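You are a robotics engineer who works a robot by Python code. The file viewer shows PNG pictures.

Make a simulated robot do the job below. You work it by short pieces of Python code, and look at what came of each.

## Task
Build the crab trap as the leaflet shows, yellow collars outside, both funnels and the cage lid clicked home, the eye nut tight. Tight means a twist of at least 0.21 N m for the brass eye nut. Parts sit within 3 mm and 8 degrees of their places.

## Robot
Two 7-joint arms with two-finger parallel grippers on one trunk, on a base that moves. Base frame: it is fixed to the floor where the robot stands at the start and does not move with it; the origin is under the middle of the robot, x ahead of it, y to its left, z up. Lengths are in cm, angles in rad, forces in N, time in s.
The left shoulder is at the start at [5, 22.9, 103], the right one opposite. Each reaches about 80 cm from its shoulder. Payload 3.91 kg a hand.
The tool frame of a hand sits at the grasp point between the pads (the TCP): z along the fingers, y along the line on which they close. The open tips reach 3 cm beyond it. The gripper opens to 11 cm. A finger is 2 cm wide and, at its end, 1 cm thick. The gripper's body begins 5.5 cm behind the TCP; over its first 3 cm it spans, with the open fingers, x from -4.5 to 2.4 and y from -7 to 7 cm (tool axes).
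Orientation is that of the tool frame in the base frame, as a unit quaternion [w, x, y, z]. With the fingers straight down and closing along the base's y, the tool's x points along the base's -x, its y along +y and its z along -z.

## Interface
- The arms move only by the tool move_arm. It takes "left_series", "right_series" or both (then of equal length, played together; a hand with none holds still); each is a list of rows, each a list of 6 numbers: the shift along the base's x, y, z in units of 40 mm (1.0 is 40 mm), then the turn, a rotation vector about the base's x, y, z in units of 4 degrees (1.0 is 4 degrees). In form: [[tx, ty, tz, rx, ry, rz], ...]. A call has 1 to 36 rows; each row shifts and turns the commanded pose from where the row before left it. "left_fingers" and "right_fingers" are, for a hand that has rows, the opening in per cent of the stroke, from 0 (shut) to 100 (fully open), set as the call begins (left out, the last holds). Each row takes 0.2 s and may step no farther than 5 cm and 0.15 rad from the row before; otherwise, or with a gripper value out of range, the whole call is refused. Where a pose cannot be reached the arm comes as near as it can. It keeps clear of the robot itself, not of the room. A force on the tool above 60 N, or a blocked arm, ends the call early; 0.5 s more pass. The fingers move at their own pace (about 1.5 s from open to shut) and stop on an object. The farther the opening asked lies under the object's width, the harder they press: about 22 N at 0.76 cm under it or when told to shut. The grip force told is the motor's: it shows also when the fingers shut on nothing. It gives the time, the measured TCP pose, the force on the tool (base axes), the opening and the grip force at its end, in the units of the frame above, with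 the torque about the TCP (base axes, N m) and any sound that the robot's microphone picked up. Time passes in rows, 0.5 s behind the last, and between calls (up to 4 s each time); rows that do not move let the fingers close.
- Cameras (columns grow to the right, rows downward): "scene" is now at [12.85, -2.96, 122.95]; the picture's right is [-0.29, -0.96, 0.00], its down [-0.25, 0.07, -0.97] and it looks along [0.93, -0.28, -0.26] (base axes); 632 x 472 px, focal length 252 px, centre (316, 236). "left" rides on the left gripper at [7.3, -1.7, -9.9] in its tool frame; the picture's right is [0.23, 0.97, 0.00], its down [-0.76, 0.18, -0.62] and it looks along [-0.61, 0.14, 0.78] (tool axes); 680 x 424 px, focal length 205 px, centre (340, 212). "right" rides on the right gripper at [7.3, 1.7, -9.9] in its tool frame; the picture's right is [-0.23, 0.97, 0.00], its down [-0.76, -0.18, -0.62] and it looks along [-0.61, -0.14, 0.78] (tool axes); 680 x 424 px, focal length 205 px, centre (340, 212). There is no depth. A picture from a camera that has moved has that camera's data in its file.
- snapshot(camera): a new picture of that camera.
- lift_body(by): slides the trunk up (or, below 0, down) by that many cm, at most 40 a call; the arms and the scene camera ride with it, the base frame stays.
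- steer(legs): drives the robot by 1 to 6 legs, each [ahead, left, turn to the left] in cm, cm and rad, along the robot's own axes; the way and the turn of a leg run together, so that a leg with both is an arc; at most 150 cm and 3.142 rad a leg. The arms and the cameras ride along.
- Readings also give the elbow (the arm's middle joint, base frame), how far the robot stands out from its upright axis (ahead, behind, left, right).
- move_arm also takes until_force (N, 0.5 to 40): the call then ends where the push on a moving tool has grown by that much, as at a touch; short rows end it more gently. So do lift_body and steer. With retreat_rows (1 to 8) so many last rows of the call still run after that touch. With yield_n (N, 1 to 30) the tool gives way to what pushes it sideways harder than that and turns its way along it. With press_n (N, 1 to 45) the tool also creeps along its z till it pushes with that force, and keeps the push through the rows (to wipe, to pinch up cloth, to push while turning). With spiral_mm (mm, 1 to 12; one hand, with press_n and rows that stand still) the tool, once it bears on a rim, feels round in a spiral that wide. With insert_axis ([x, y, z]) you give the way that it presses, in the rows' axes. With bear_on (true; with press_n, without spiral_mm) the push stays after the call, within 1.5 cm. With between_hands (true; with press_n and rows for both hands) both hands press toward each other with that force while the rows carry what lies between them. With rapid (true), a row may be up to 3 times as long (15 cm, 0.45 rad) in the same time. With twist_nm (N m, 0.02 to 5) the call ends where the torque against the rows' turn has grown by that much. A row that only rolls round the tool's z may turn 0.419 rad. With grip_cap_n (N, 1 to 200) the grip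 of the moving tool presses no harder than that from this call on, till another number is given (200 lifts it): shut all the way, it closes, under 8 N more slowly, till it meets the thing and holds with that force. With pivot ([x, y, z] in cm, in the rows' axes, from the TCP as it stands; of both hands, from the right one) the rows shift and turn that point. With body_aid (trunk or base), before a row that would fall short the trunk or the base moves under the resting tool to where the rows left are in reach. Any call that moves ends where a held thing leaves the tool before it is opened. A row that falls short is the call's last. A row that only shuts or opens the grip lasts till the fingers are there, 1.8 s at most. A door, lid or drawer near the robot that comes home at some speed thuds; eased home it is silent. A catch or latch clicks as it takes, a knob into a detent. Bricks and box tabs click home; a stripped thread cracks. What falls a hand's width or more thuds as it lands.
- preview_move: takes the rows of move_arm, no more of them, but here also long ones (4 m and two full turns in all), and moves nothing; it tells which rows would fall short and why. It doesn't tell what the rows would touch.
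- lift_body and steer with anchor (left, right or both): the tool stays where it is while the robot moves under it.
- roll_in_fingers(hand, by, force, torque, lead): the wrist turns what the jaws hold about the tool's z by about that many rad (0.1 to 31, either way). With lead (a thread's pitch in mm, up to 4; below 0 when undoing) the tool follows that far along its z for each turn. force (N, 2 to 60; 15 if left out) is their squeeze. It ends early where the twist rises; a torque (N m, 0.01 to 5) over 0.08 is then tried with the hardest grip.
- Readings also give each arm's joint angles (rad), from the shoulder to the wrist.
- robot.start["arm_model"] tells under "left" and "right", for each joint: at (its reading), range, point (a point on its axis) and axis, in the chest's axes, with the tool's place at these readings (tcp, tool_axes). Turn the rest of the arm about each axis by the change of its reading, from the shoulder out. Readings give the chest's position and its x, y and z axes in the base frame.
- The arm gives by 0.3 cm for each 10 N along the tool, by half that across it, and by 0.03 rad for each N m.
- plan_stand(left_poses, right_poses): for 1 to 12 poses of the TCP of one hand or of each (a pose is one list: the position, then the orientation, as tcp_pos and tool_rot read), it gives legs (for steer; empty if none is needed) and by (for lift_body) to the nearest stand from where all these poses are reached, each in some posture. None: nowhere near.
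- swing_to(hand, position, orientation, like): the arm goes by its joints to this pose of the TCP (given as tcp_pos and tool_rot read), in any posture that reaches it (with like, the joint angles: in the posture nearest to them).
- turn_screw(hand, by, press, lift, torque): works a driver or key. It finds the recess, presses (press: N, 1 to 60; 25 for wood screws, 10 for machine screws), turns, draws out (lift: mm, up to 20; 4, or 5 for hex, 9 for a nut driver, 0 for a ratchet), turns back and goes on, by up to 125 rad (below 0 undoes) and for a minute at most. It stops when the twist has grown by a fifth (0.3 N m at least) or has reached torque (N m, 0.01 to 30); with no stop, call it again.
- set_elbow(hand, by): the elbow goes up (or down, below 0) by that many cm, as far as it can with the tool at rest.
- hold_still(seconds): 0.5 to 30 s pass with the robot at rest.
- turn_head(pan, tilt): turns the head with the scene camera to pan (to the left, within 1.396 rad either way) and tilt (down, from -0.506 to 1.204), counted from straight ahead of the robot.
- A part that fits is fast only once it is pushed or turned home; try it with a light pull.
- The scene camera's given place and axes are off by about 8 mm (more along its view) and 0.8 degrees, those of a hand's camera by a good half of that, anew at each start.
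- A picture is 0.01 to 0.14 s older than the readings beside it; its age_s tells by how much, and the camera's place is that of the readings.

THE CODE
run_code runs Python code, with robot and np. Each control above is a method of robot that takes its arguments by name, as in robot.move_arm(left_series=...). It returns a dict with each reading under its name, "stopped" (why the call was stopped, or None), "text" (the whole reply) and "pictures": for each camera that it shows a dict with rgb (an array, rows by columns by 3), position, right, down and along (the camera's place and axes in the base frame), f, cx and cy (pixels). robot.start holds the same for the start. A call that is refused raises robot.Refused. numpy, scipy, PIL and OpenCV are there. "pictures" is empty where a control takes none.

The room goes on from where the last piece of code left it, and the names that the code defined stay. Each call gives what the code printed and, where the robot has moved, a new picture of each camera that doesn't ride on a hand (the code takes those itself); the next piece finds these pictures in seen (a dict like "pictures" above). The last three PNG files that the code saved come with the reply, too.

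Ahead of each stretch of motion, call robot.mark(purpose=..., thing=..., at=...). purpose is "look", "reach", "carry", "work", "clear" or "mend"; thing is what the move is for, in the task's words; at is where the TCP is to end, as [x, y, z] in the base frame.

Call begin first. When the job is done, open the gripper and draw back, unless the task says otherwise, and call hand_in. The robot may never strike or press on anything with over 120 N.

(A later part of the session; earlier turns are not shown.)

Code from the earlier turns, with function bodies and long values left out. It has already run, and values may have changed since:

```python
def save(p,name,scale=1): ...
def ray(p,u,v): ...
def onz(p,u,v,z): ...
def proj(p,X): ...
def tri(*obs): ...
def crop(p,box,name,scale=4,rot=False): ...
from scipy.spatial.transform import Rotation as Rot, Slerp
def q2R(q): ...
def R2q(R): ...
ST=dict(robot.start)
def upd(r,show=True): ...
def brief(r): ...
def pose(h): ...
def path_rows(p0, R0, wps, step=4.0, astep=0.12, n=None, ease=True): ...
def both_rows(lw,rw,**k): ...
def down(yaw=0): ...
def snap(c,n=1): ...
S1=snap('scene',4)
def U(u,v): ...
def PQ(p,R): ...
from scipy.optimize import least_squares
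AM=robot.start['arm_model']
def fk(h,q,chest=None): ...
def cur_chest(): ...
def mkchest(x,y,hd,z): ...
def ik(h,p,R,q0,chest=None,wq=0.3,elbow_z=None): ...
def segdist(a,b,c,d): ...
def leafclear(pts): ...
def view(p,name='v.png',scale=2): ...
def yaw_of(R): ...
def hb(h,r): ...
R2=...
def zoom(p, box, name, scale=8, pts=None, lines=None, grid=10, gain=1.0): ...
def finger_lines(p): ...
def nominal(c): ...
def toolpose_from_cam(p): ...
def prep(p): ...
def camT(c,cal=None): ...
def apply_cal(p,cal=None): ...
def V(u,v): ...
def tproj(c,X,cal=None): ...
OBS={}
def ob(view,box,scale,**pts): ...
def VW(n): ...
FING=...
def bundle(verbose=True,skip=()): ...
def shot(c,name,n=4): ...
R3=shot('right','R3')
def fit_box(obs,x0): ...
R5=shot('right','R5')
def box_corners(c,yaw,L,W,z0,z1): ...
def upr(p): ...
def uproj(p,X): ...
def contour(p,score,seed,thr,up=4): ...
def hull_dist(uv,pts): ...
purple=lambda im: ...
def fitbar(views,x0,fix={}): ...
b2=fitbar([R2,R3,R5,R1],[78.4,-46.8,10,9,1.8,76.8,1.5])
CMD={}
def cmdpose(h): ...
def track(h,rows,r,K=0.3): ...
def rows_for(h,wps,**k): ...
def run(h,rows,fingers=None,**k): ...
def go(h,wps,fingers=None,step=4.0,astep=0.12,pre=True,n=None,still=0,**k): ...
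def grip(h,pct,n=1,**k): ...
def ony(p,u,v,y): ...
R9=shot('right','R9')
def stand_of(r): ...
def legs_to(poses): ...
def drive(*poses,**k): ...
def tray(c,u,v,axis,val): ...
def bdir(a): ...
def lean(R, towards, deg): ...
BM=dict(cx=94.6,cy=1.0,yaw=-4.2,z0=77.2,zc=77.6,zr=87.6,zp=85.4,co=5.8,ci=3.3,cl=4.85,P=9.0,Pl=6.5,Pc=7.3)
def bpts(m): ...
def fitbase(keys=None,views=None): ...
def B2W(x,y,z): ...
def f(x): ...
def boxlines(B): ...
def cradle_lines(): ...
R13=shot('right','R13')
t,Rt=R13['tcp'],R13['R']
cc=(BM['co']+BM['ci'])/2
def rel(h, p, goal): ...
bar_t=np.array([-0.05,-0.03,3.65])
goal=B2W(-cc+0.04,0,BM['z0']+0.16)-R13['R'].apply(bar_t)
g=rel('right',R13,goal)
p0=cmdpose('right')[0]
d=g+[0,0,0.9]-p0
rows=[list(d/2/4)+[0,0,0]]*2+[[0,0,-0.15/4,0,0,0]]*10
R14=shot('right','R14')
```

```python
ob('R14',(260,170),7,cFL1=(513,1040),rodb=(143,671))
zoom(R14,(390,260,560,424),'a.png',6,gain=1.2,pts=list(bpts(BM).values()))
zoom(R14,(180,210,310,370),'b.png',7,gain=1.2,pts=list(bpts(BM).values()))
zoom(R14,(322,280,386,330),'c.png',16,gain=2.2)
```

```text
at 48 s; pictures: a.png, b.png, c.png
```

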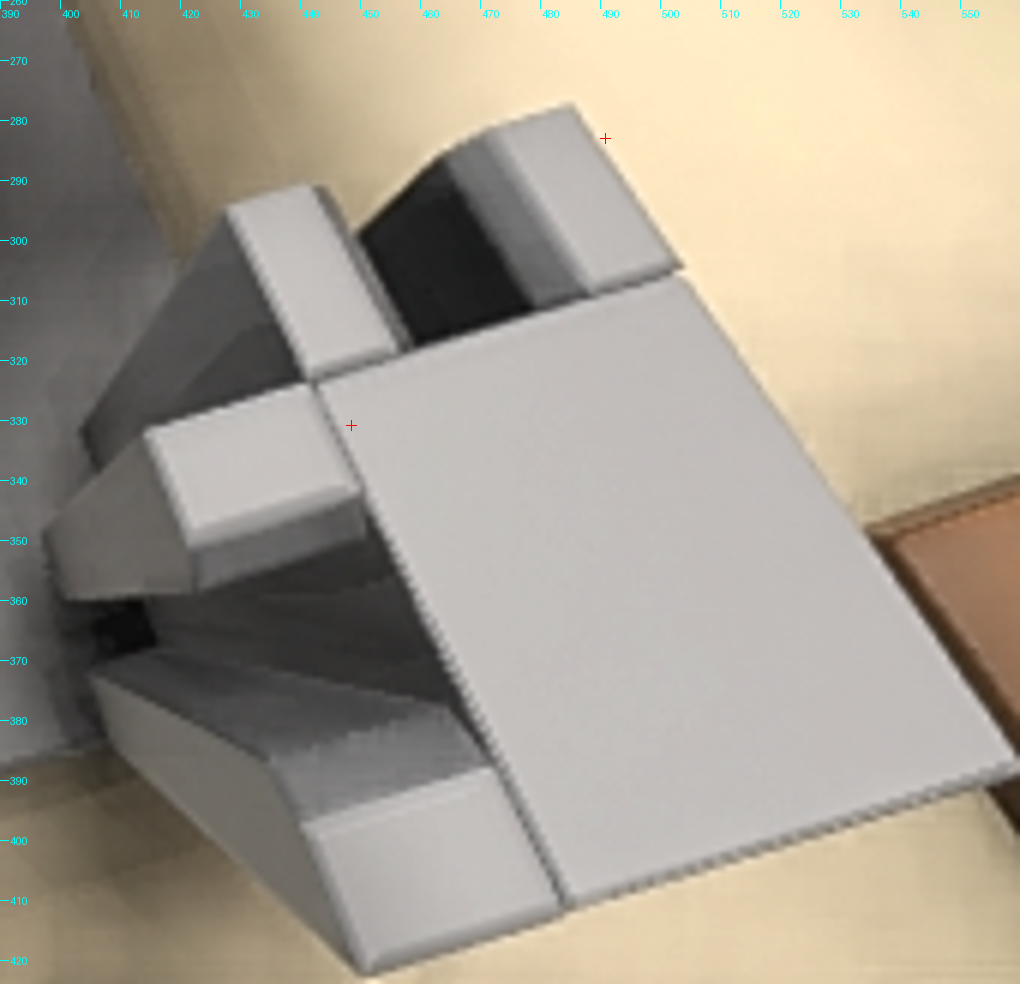

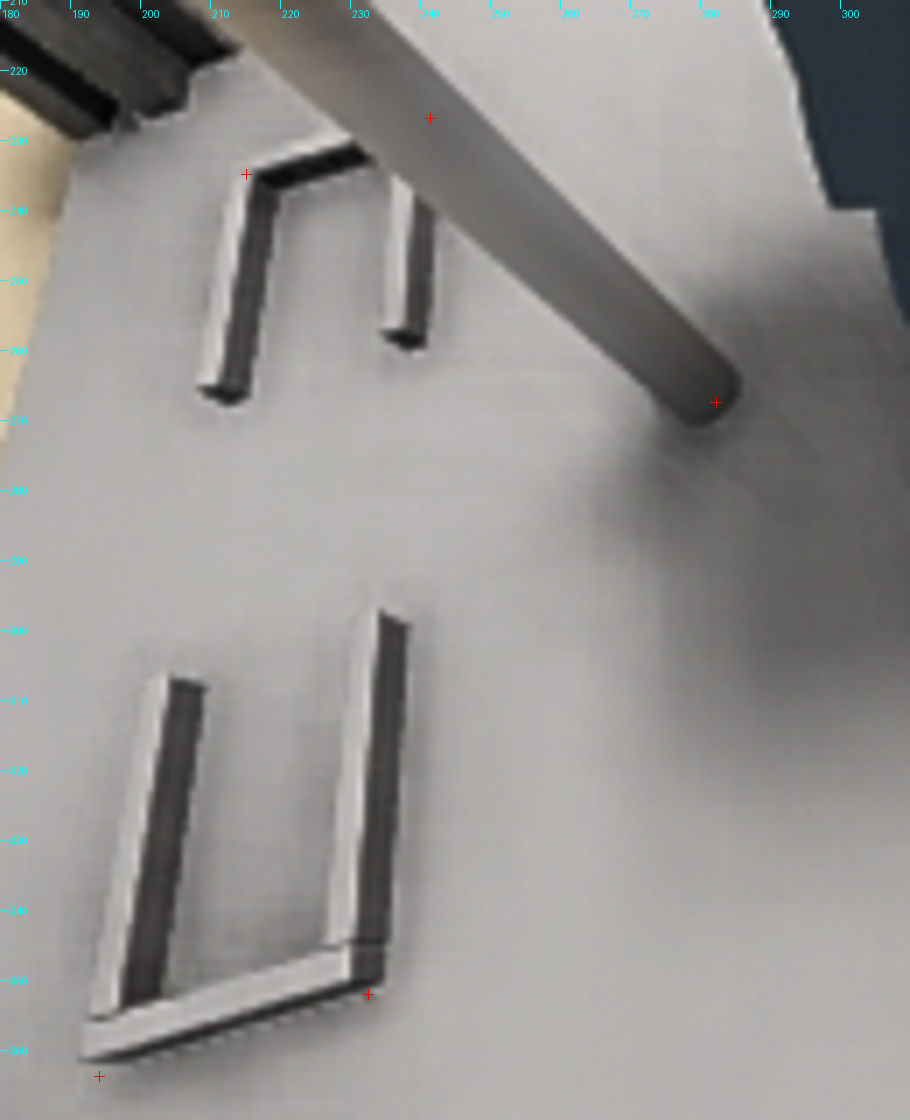

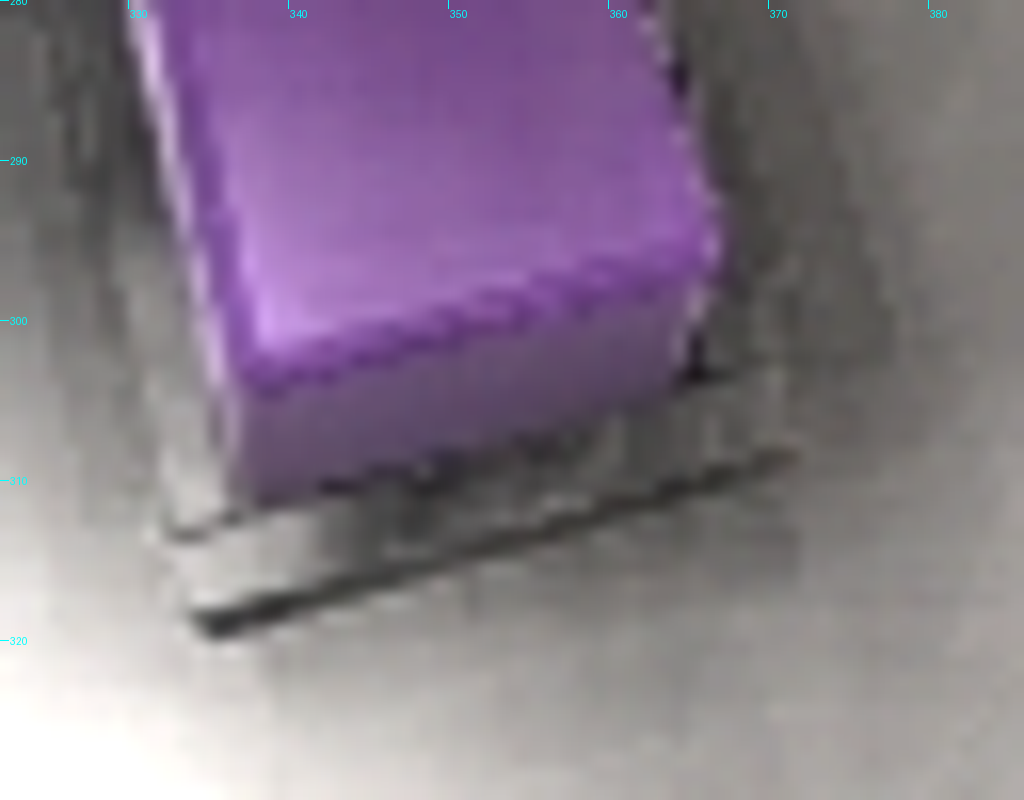

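```python
ob('R14',(390,260),6,pFLa=(572,102),pFLb=(368,976),pFLc=(314,382))
ob('R14',(180,210),7,cBL1=(80,1059),cBL2=(352,979),cBR1=(240,166))
ob('R14',(322,280),16,cFL1=(185,618),cFL2=(795,448))
def setpose(p,t,Rt):
    o,M=camT(p['cam']);p['position']=t+Rt.apply(o);Mw=Rt.as_matrix()@M
    p['right'],p['down'],p['along']=Mw.T;p['tcp'],p['R']=t,Rt
def pnp(p,extra=None):
    B=bpts(BM)
    if extra: B.update(extra)
    o=[(B[k],u,w,k) for k in B for v,u,w in OBS.get(k,[]) if v==p['name']]
    X=np.array([a[0] for a in o]);uv=np.array([a[1:3] for a in o]);t,Rt=toolpose_from_cam(p)
    def f(x):
        return np.r_[((tproj(p['cam'],(Rot.from_rotvec(x[3:])*Rt).inv().apply(X-t-x[:3]))-uv)/0.6).ravel(),x[:3]/0.12,x[3:]/0.002]
    s=least_squares(f,np.zeros(6),loss='soft_l1',f_scale=2);x=s.x
    setpose(p,t+x[:3],Rot.from_rotvec(x[3:])*Rt)
    print('pnp',p['name'],'shift',x[:3],'rot',np.degrees(x[3:]),'tcp',p['tcp'],{a[3]:(s.fun[2*i:2*i+2]*0.6).round(1).tolist() for i,a in enumerate(o)})
def W2B(X): return Rot.from_euler('z',-BM['yaw'],degrees=True).apply(np.array(X)-[BM['cx'],BM['cy'],0])
bundle(verbose=False);fitbase();pnp(R14)
cc=(BM['co']+BM['ci'])/2
for zb in(3.5,3.65,3.8):
    print(zb,[W2B(R14['tcp']+R14['R'].apply(tray('right',*q,2,zb))) for q in[(337.6,311),(363.5,304.3)]],W2B(R14['tcp']+R14['R'].apply(tray('right',333.7,186.5,2,zb-1.8))),'cc',cc)
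```

```text
right [ 0.17 -0.34 -0.34] [-0.13  0.27  0.2 ] sd [0.04 0.03 0.06] [0.08 0.09 0.11]
left [0.33 0.08 0.18] [-0.19  0.53  0.46] sd [0.35 0.29 0.35] [0.23 0.26 0.23] hw 0.94
rms 0.4 big {}
{'cx': 94.48, 'cy': 1.03, 'yaw': -4.11, 'z0': 77.69, 'zc': 78.16, 'zr': 89.3, 'zp': 86.21, 'co': 5.84, 'ci': 3.35, 'cl': 4.83, 'P': 8.78, 'Pl': 6.51, 'Pc': 7.21} rms 0.52
pnp R14 shift [-0.05  0.07 -0.04] rot [-0.09  0.07 -0.01] tcp [89.32  1.47 81.85] {'rodb': [0.2, -0.1], 'cBL1': [0.5, 0.3], 'cBL2': [0.0, 0.1], 'cBR1': [-0.5, -0.3], 'cFL1': [0.0, 0.1], 'cFL2': [0.1, -0.9], 'pFLa': [0.2, 0.0], 'pFLb': [-0.3, 0.1], 'pFLc': [0.1, 0.2]}
3.5 [array([-3.75,  4.55, 78.54]), array([-5.4 ,  4.55, 78.25])] [-5.78 -4.29 80.03] cc 4.597301915518034
3.65 [array([-3.73,  4.52, 78.39]), array([-5.39,  4.52, 78.1 ])] [-5.78 -4.44 79.88] cc 4.597301915518034
3.8 [array([-3.71,  4.49, 78.24]), array([-5.39,  4.49, 77.95])] [-5.78 -4.59 79.73] cc 4.597301915518034
at 48 s; pictures: none, as the robot has not moved
```

```python
rows=[list((-0.065*bdir(90)+[0,0,0.02])/4)+[0,0,0]]+[[0,0,-0.1/4,0,0,0]]*9
r=run('right',rows,until_force=5)
R15=shot('right','R15');zoom(R15,(310,250,400,330),'c.png',12,gain=2.0)
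```

```text
t 50.0 stop:stopped in row 10 (right hand): the force on the tool changed by as much as was asked; the commanded pose now lies on the row's line, as far along as the tool got right [89.32  1.39 81.3 ] yaw -94.2 z-axis [0.176, -0.014, -0.984] F [0.7, -0.3, -0.5] M [-0.02, 0.0, 0.0] gap 1.76 gf 21.9
   q [1.22, 1.269, -2.084, 1.484, -1.894, 0.696, -0.03] elbow [78.38, -16.94, 122.2] chest [26.68, -0.8, 127.22] leaf clear 8.0
   >> right joints allow a turn about the tool's z of: [2.967, -2.967]
   >> stops so far: 2
   >> stopped in row 10 (right hand): the force on the tool changed by as much as was asked; the commanded pose now lies on the row's line, as far along as the tool got
at 50 s; pictures: scene, c.png
```

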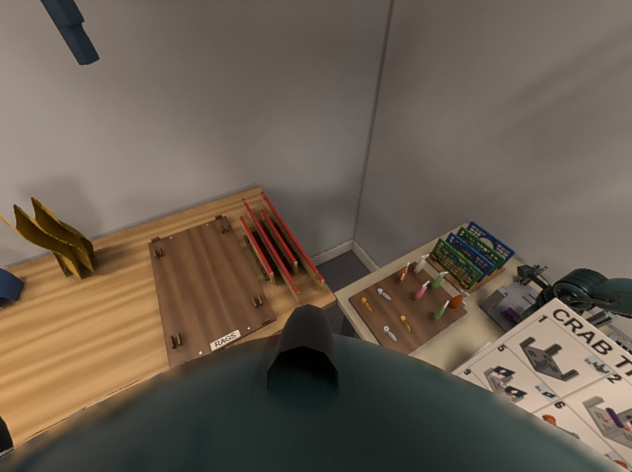

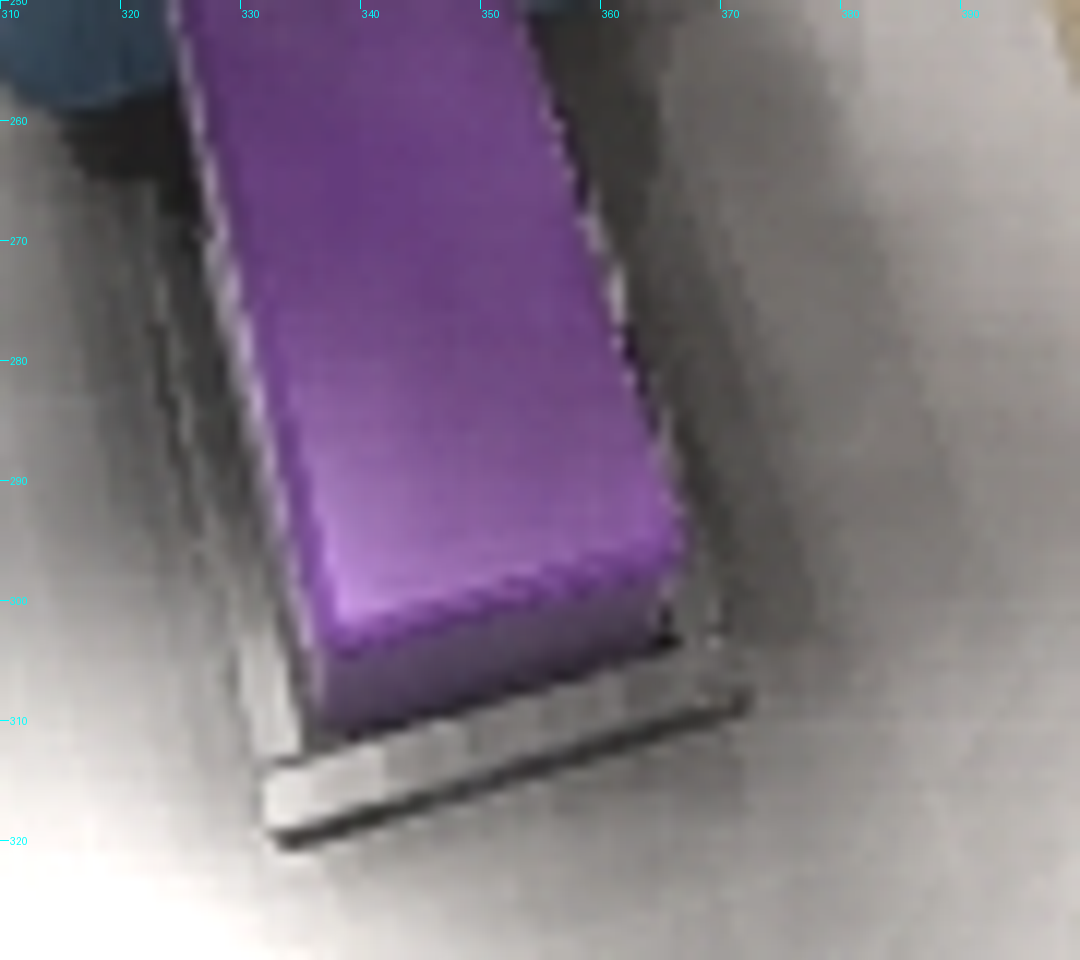

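```python
robot.mark(purpose='clear',thing='ballast bar',at=[88,1,114])
r=grip('right',26)
p=cmdpose('right')[0]
r=go('right',[(p+[-0.7,0,5],None),(p+[-1,0,12],down(-90))],step=3.5)
R16=shot('right','R16');zoom(R16,(180,190,420,424),'a.png',5,gain=1.2)
zoom(R9,(200,180,310,290),'b.png',9)
zoom(S1,(430,155,530,250),'c.png',9)
```

```text
t 50.6 stop:None right [89.42  1.51 81.42] yaw -94.2 z-axis [0.177, -0.012, -0.984] F [1.8, -1.2, 2.6] M [-0.05, -0.03, -0.01] gap 2.77 gf 0.1
   q [1.222, 1.269, -2.082, 1.485, -1.899, 0.7, -0.024] elbow [78.19, -16.59, 122.63] chest [26.67, -0.8, 127.23] leaf clear 8.0
   >> right joints allow a turn about the tool's z of: [2.967, -2.967]
   >> stops so far: 2
t 52.0 stop:None right [88.22  1.34 93.4 ] yaw -90.0 z-axis [0.003, 0.0, -1.0] F [-0.1, -0.6, 0.4] M [-0.01, 0.02, 0.0] gap 2.83 gf 0.0
   q [1.429, 1.508, -1.904, 1.681, -1.637, 1.1, -0.384] elbow [76.35, -22.45, 125.9] chest [26.69, -0.8, 127.22] leaf clear 12.1
   >> right joints allow a turn about the tool's z of: [3.316, -2.618]
   >> stops so far: 2
at 52 s; pictures: scene, a.png, b.png, c.png
```

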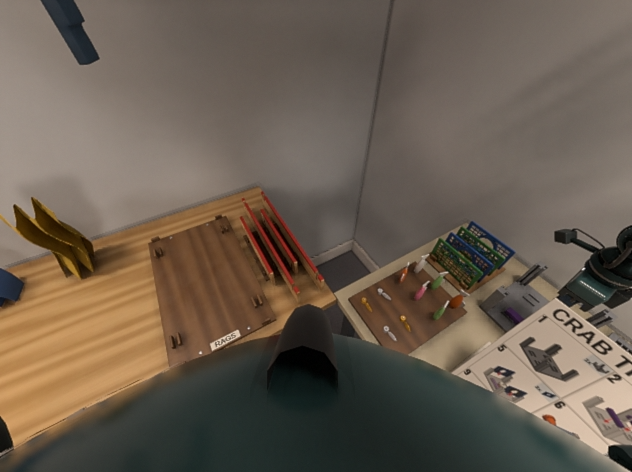

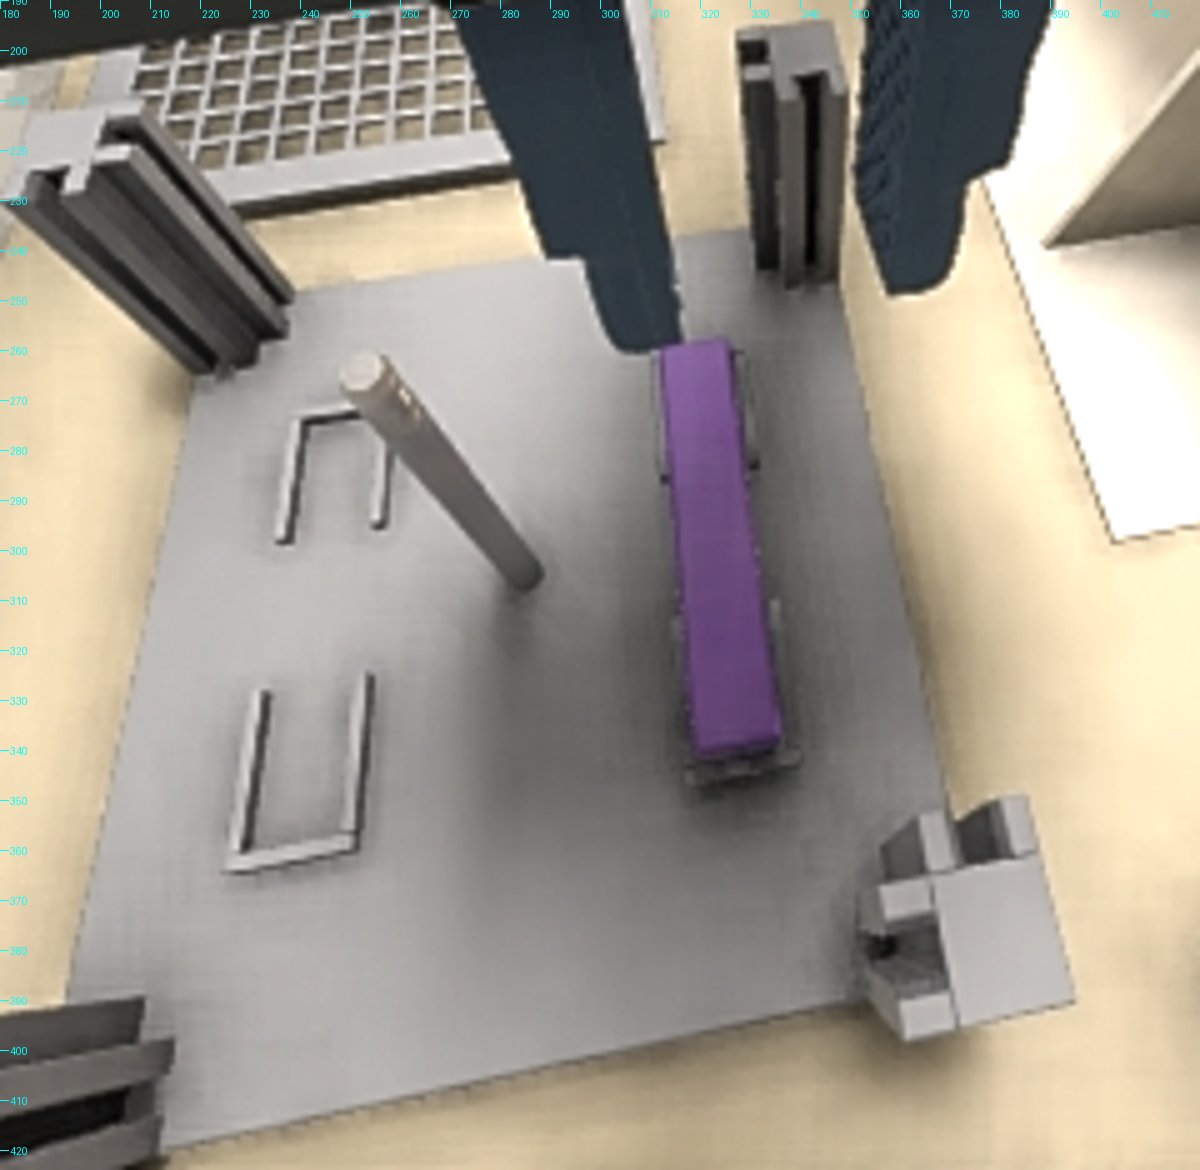

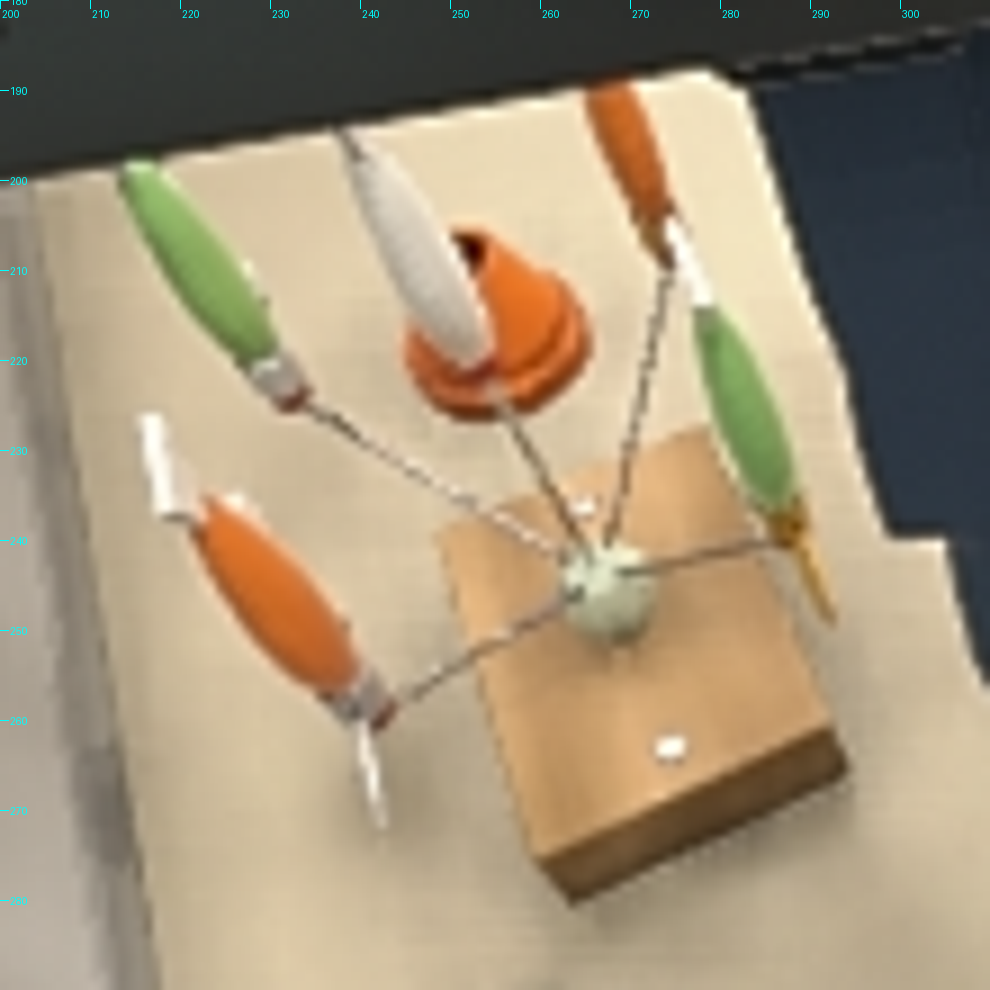

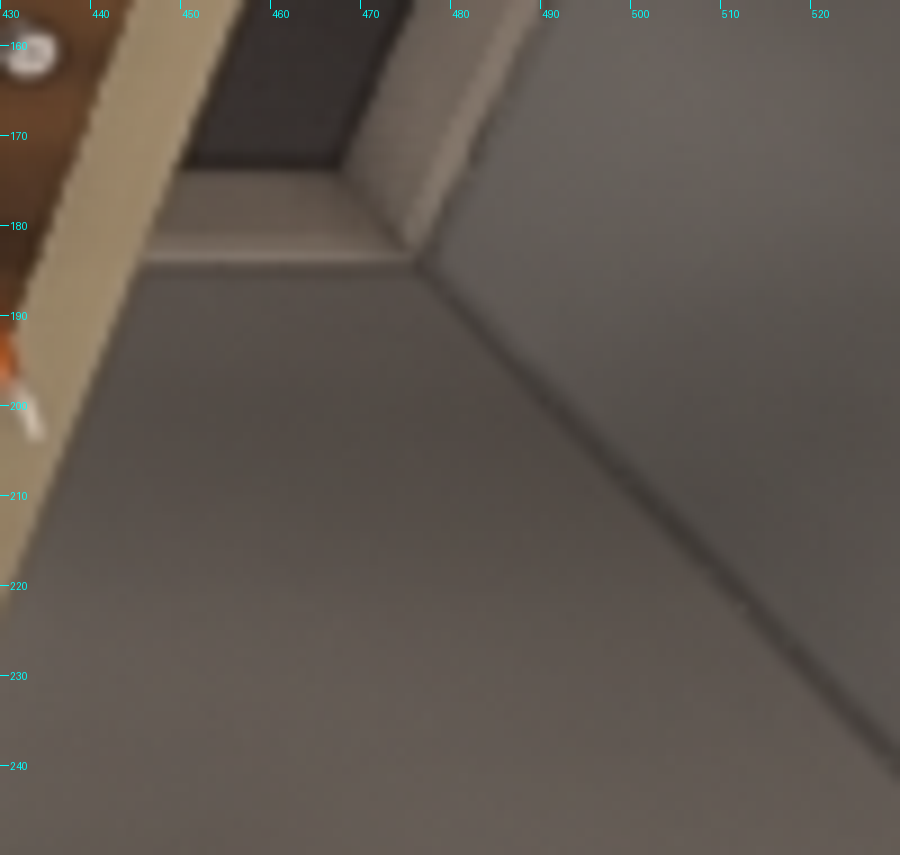

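```python
S1['cam']='scene'
ob('R9',(200,180),9,fob=(382,712),fgb=(292,399),fgf=(788,538),fof=(668,262),fw=(483,372),fobt=(155,460),fgft=(688,255),fobb=(380,828),fgfb=(833,622))
ob('R1',(290,185),8,fob=(201,218),fgb=(402,181),fgf=(228,385),fof=(456,345),fw=(319,223),fobt=(175,64),fgft=(207,245),fobb=(125,205),fgfb=(153,383),fofb=(532,311))
ob('R2',(0,0),2,fof=(192,496),fw=(15,488),fofb=(220,427))
ob('R5',(0,0),2,fof=(97,610),fofb=(116,523))
ob('R16',(180,190),5,rodt=(362,371),rodb=(526,573),cBL1=(223,872),cBL2=(351,848),cFL1=(686,784),cFL2=(803,761),pFLo=(1076,1002),pFLa=(1026,794),pFLb=(904,1041),pFLc=(933,875),pFRo=(833,21),pBRb=(139,100),pBRc=(96,147),foot=(1114,543))
FING['right']+=[(2.83,-1,1,180+889/5,190+297/5)]
bundle(verbose=['fob','fgb','fgf','fof','fw','fobt','fgft','fobb','fgfb','fofb','disc','f1','f2','cg','rodt']);fitbase()
b2=fitbar([R2,R3,R5],b2)
```

```text
right [ 0.18 -0.32 -0.33] [-0.1   0.19  0.25] sd [0.04 0.03 0.05] [0.08 0.09 0.11]
left [0.28 0.11 0.2 ] [-0.16  0.53  0.51] sd [0.35 0.29 0.34] [0.22 0.26 0.23] hw 0.94
rms 1.03 big {('R1', 'fw'): [10.0, 0.5], ('R9', 'fw'): [-1.1, -8.7]}
  fob [ 98.48 -46.44  87.85]
  fgb [ 98.17 -55.88  87.97]
  fgf [ 89.18 -45.71  88.24]
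  fof [ 88.72 -55.45  87.96]
  fw [ 93.25 -54.26  90.77]
  fobt [ 98.64 -46.42  98.03]
  fgft [ 88.98 -45.76  98.34]
  fobb [ 98.97 -43.12  89.04]
  fgfb [ 89.24 -42.57  89.33]
  fofb [ 88.29 -58.84  89.5 ]
  disc [100.28 -41.12  77.8 ]
  f1 [ 81.41 -57.15  81.73]
  f2 [ 94.09 -64.64  81.65]
  cg [ 72.02 -54.1   80.04]
  rodt [94.57  0.92 89.03]
{'cx': 94.5, 'cy': 1.03, 'yaw': -4.2, 'z0': 77.69, 'zc': 78.14, 'zr': 89.24, 'zp': 86.21, 'co': 5.85, 'ci': 3.36, 'cl': 4.83, 'P': 8.79, 'Pl': 6.52, 'Pc': 7.22} rms 0.54
[ 78.52 -46.89  10.04   8.94   1.74  76.61   1.74] rms 0.21
at 52 s; pictures: none, as the robot has not moved
```

```python
OBS['fw']=[o for o in OBS['fw'] if o[0]!='R1'];OBS.pop('fw')
robot.mark(purpose='reach',thing='second ballast bar',at=[78.5,-46.9,80])
r=go('right',[([88.5,1,111.5],down(-15))],fingers=36)
r=drive((26.3,-6,14))
q=np.array(ST['right_joint angles'])
for z,yw in[(111,-58),(100,-20),(86,10),(80,10)]:
    q,e,ea,pts=ik('right',np.array([78.5,-46.9,z]),down(yw),q);print(z,round(e,2),q,pts[3],round(leafclear(pts),1))
```

```text
t 55.1 stop:None right [ 88.52   1.02 111.3 ] yaw -14.8 z-axis [0.001, -0.004, -1.0] F [0.3, 0.6, -0.7] M [-0.01, -0.01, 0.01] gap 3.96 gf 0.0
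   q [1.635, 1.618, -1.534, 1.784, -1.555, 1.676, -1.719] elbow [74.96, -25.7, 127.29] chest [26.69, -0.79, 127.22] leaf clear 23.5
   >> right joints allow a turn about the tool's z of: [4.712, -1.222]
   >> stops so far: 2
t 57.5 stopped: None
  left [58.59, 30.99, 136.86] [-0.001, -0.121, 0.993, 0.0] F [0.6, 0.6, -0.1] M [0.0, 0.01, -0.02] gap 10.99 gf 0.1
  right [72.97, -46.9, 111.45] [0.001, 0.486, 0.874, -0.003] F [0.1, -0.6, 0.1] M [-0.03, 0.01, 0.01] gap 3.96 gf 0.0
  >> stops so far: 2
  robot [26.5, -5.77, 0.243] deg 13.9 chest [26.51, -5.85, 127.37] elbows [33.29, 42.47, 144.45] [44.91, -57.11, 127.6] out [44.8, 29.5, 52.3, 59.0]
111 0.0 [ 1.62  1.45 -1.54  1.56 -1.57  1.65 -1.78] [ 49.68 -55.17 127.71] 22.9
100 0.0 [ 1.43  1.42 -1.67  1.52 -1.58  1.33 -2.45] [ 50.41 -54.81 126.24] 13.7
86 0.19 [ 1.12  1.24 -1.72  1.29 -1.57  0.97 -3.  ] [ 54.05 -52.17 121.88] 9.4
80 0.69 [ 0.98  1.13 -1.7   1.16 -1.57  0.85 -3.  ] [ 55.43 -50.25 118.75] 8.7
at 58 s; pictures: scene
```

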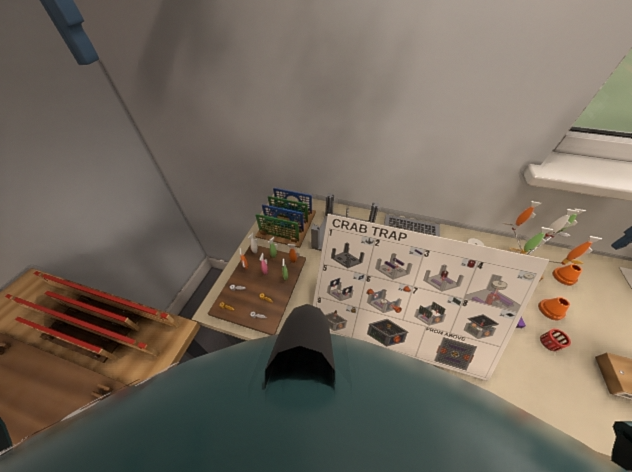

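```python
def manifold(h,p,R,q,chest=None,zs=None):
    out=[]
    for ez in zs:
        rg=np.array(AM[h]['range']);Rm=R.as_matrix()
        def f(x):
            pp,T,pts=fk(h,x,chest);return np.r_[pp-p,30*Rot.from_matrix(T@Rm.T).as_rotvec(),0.2*(pts[3][2]-ez),0.01*(x-q)]
        s=least_squares(f,q);x=s.x;pp,T,pts=fk(h,x,chest)
        ok=np.all((x>rg[:,0])&(x<rg[:,1]))
        print('  ez',ez,'err %.2f'%np.linalg.norm(pp-p),'ok' if ok else 'LIM',x,'elbow',pts[3],'clear %.1f'%leafclear(pts))
manifold('right',np.array([78.5,-46.9,80]),down(10),q,zs=[108,112,116,119,121,122.5])
rows=rows_for('right',[([77.5,-48.5,100],down(-25)),([78.5,-46.9,86],down(10)),([78.5,-46.9,80],down(10))])
print(robot.preview_move(right_series=rows)['text'])
```

```text
ez 108 err 0.00 LIM [ 0.28  0.86 -0.33  1.09 -2.2   1.31 -3.24] elbow [ 49.82 -47.43 108.  ] clear 9.5
  ez 112 err 0.00 LIM [ 0.43  1.01 -0.75  1.09 -1.94  1.15 -3.15] elbow [ 51.52 -49.55 112.  ] clear 9.6
  ez 116 err 0.00 LIM [ 0.73  1.1  -1.3   1.09 -1.68  0.98 -3.1 ] elbow [ 53.93 -50.22 116.  ] clear 9.6
  ez 119 err 0.00 LIM [ 1.04  1.1  -1.8   1.09 -1.45  0.83 -3.1 ] elbow [ 56.23 -49.69 119.  ] clear 9.4
  ez 121 err 0.00 LIM [ 1.24  1.06 -2.16  1.09 -1.25  0.73 -3.14] elbow [ 58.08 -48.66 121.  ] clear 9.2
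  ez 122.5 err 0.00 LIM [ 1.38  1.   -2.44  1.09 -1.04  0.64 -3.2 ] elbow [ 59.75 -47.32 122.5 ] clear 8.9
right hand would fall short: row 11, 12 (row 11: joint 7 at its end (1 is at the shoulder); short by 0.3 cm and 0.017 rad; another posture of the arm reaches the last pose; with body_aid the robot looks for a place from which the rows are in reach)
at 58 s; pictures: scene
```

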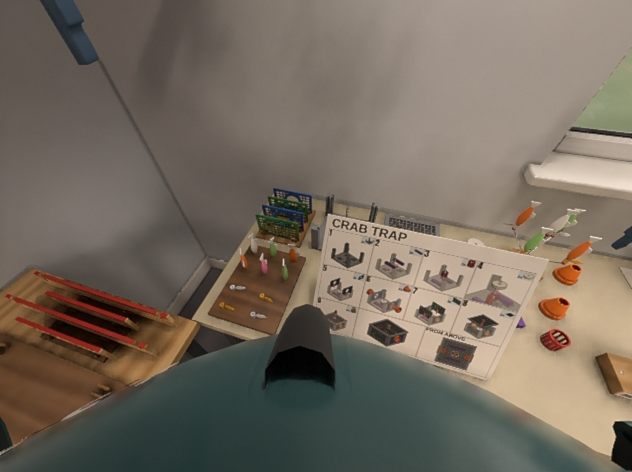

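```python
for z in(120,116):
    print(z);manifold('right',np.array([78.5,-46.9,80]),down(10),q,chest=mkchest(26.5,-5.8,13.9,z),zs=[108,114,118])
    print(' back cradle');manifold('right',np.array([99.7,0.6,81.3]),lean(down(-94),bdir(0),10),np.array([1.2,1.1,-2,1.2,-1.5,.8,-.3]),chest=mkchest(26.5,-1,57,z),zs=[110,114,118])
```

```text
120
  ez 108 err 0.00 LIM [ 0.41  1.15 -0.65  1.31 -1.9   1.29 -3.07] elbow [ 50.29 -52.14 108.  ] clear 10.2
  ez 114 err 0.00 LIM [ 1.    1.26 -1.52  1.31 -1.61  1.05 -3.02] elbow [ 53.08 -52.63 114.  ] clear 10.0
  ez 118 err 0.00 LIM [ 1.51  1.21 -2.23  1.31 -1.38  0.87 -3.03] elbow [ 55.65 -51.48 118.  ] clear 9.7
 back cradle
  ez 110 err 0.00 ok [ 0.87  1.06 -1.07  0.67 -1.57  1.38 -0.99] elbow [ 77.67 -12.42 110.  ] clear 6.4
  ez 114 err 0.00 ok [ 1.24  1.08 -1.92  0.67 -1.03  1.21 -1.04] elbow [ 78.87 -10.88 114.  ] clear 10.3
  ez 118 err 0.03 LIM [ 1.55  0.82 -3.13  0.68  0.05  1.05 -1.35] elbow [ 78.93  -3.91 117.6 ] clear 12.6
116
  ez 108 err 0.00 LIM [ 0.59  1.28 -0.87  1.4  -1.78  1.28 -3.02] elbow [ 50.59 -53.52 108.  ] clear 10.3
  ez 114 err 0.00 ok [ 1.45  1.31 -1.98  1.4  -1.51  1.04 -3.  ] elbow [ 53.21 -53.17 114.  ] clear 10.1
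  ez 118 err 0.00 LIM [ 1.87  1.19 -2.6   1.4  -1.27  0.87 -3.04] elbow [ 55.65 -51.48 118.  ] clear 9.7
 back cradle
  ez 110 err 0.00 ok [ 1.1   1.17 -1.45  0.81 -1.37  1.36 -0.93] elbow [ 78.54 -14.01 110.  ] clear 6.6
  ez 114 err 0.00 ok [ 1.52  1.12 -2.25  0.81 -0.93  1.2  -1.01] elbow [ 79.33 -11.82 114.  ] clear 10.4
  ez 118 err 0.02 LIM [ 1.74  0.81 -3.26  0.81  0.05  1.05 -1.35] elbow [ 78.98  -3.91 117.65] clear 12.7
at 58 s; pictures: none, as the robot has not moved
```

```python
r=go('right',[([77.5,-48.5,100],down(-28)),([78.5,-46.9,84.5],down(1.5))])
R17=shot('right','R17');view(R17,'r.png')
b=fitbar([R17],b2,fix={5:76.65,6:1.78,3:8.94,4:1.76});b_=fitbar([R17,R3,R5,R2],b2)
```

```text
t 60.3 stop:None right [ 78.37 -46.99  84.33] yaw 1.3 z-axis [-0.008, 0.004, -1.0] F [-0.7, -0.5, 0.6] M [-0.01, -0.01, 0.0] gap 3.96 gf 0.1
   q [1.178, 1.201, -1.852, 1.234, -1.482, 0.92, -2.899] elbow [55.31, -51.34, 121.06] chest [26.41, -5.96, 127.08] leaf clear 9.7
   >> right joints allow a turn about the tool's z of: [5.934, 0.0]
   >> stops so far: 2
[ 78.63 -46.81  10.19   8.94   1.76  76.65   1.78] rms 0.21
[ 78.53 -46.88  10.02   8.91   1.74  76.61   1.75] rms 0.42
at 60 s; pictures: scene, r.png
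```

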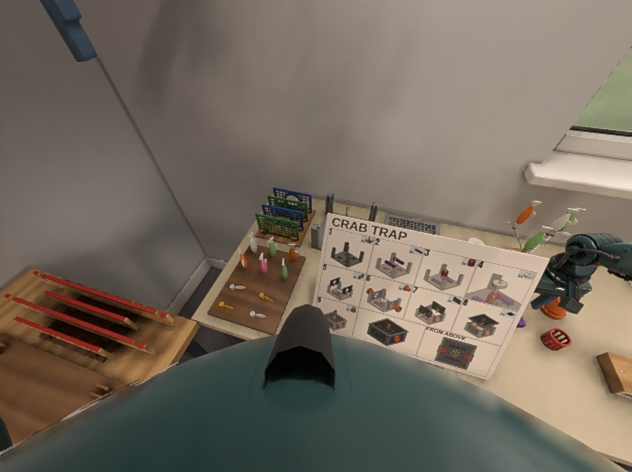

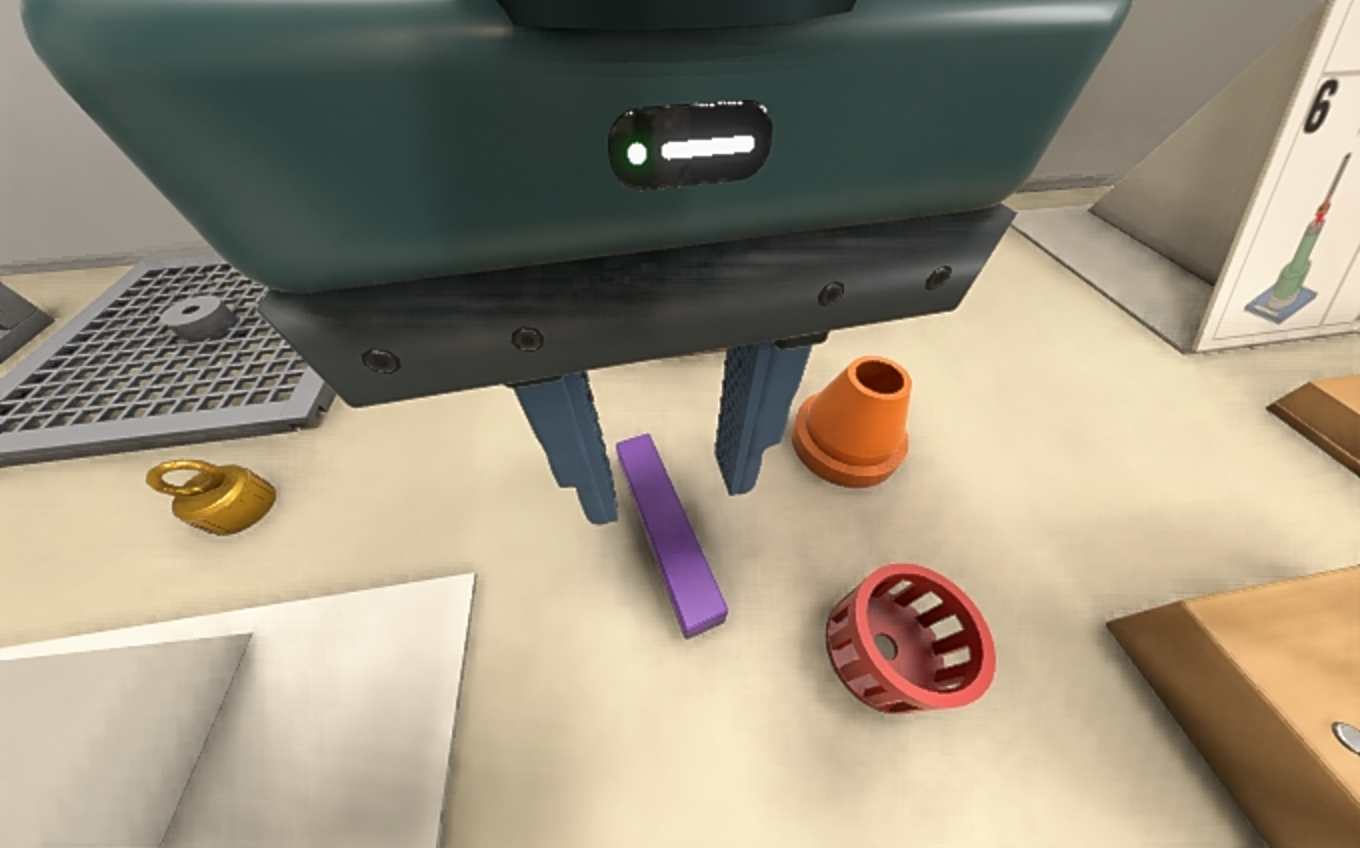

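```python
g=rel('right',R17,[b[0],b[1],79.8])
r=go('right',[(g,down(1.0))],step=2)
if r:
    r=grip('right',0,n=3)
    R18=shot('right','R18');zoom(R18,(260,170,420,330),'a.png',6)
    robot.mark(purpose='carry',thing='second ballast bar',at=[99.6,0.7,81])
    r=go('right',[(cmdpose('right')[0]+[0,0,4],None)],step=1.5)
    R19=shot('right','R19');zoom(R19,(260,170,420,330),'b.png',6)
```

```text
t 61.4 stop:None right [ 78.65 -46.91  80.05] yaw 1.0 z-axis [0.002, 0.0, -1.0] F [-0.6, -0.9, 5.2] M [0.09, 0.04, 0.03] gap 3.91 gf 0.0
   q [1.072, 1.1, -1.843, 1.096, -1.431, 0.829, -2.944] elbow [56.57, -49.75, 118.84] chest [26.24, -5.86, 127.03] leaf clear 9.2
   >> right joints allow a turn about the tool's z of: [5.934, 0.0]
   >> stops so far: 2
t 62.6 stop:None right [ 78.67 -46.88  80.06] yaw 1.0 z-axis [-0.0, 0.002, -1.0] F [-0.5, -0.2, 5.9] M [0.04, 0.07, 0.01] gap 1.76 gf 21.7
   q [1.072, 1.1, -1.841, 1.094, -1.428, 0.831, -2.948] elbow [56.57, -49.75, 118.84] chest [26.26, -5.86, 127.02] leaf clear 9.2
   >> right joints allow a turn about the tool's z of: [5.934, 0.0]
   >> stops so far: 2
t 64.0 stop:None right [ 78.73 -46.78  83.84] yaw 1.0 z-axis [0.0, 0.0, -1.0] F [-0.7, -0.4, -1.0] M [0.0, -0.02, 0.04] gap 1.76 gf 21.9
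   q [1.155, 1.187, -1.833, 1.222, -1.492, 0.909, -2.889] elbow [55.34, -51.32, 121.1] chest [26.46, -5.85, 127.14] leaf clear 9.3
   >> right joints allow a turn about the tool's z of: [5.934, 0.0]
   >> stops so far: 2
at 64 s; pictures: scene, a.png, b.png
```

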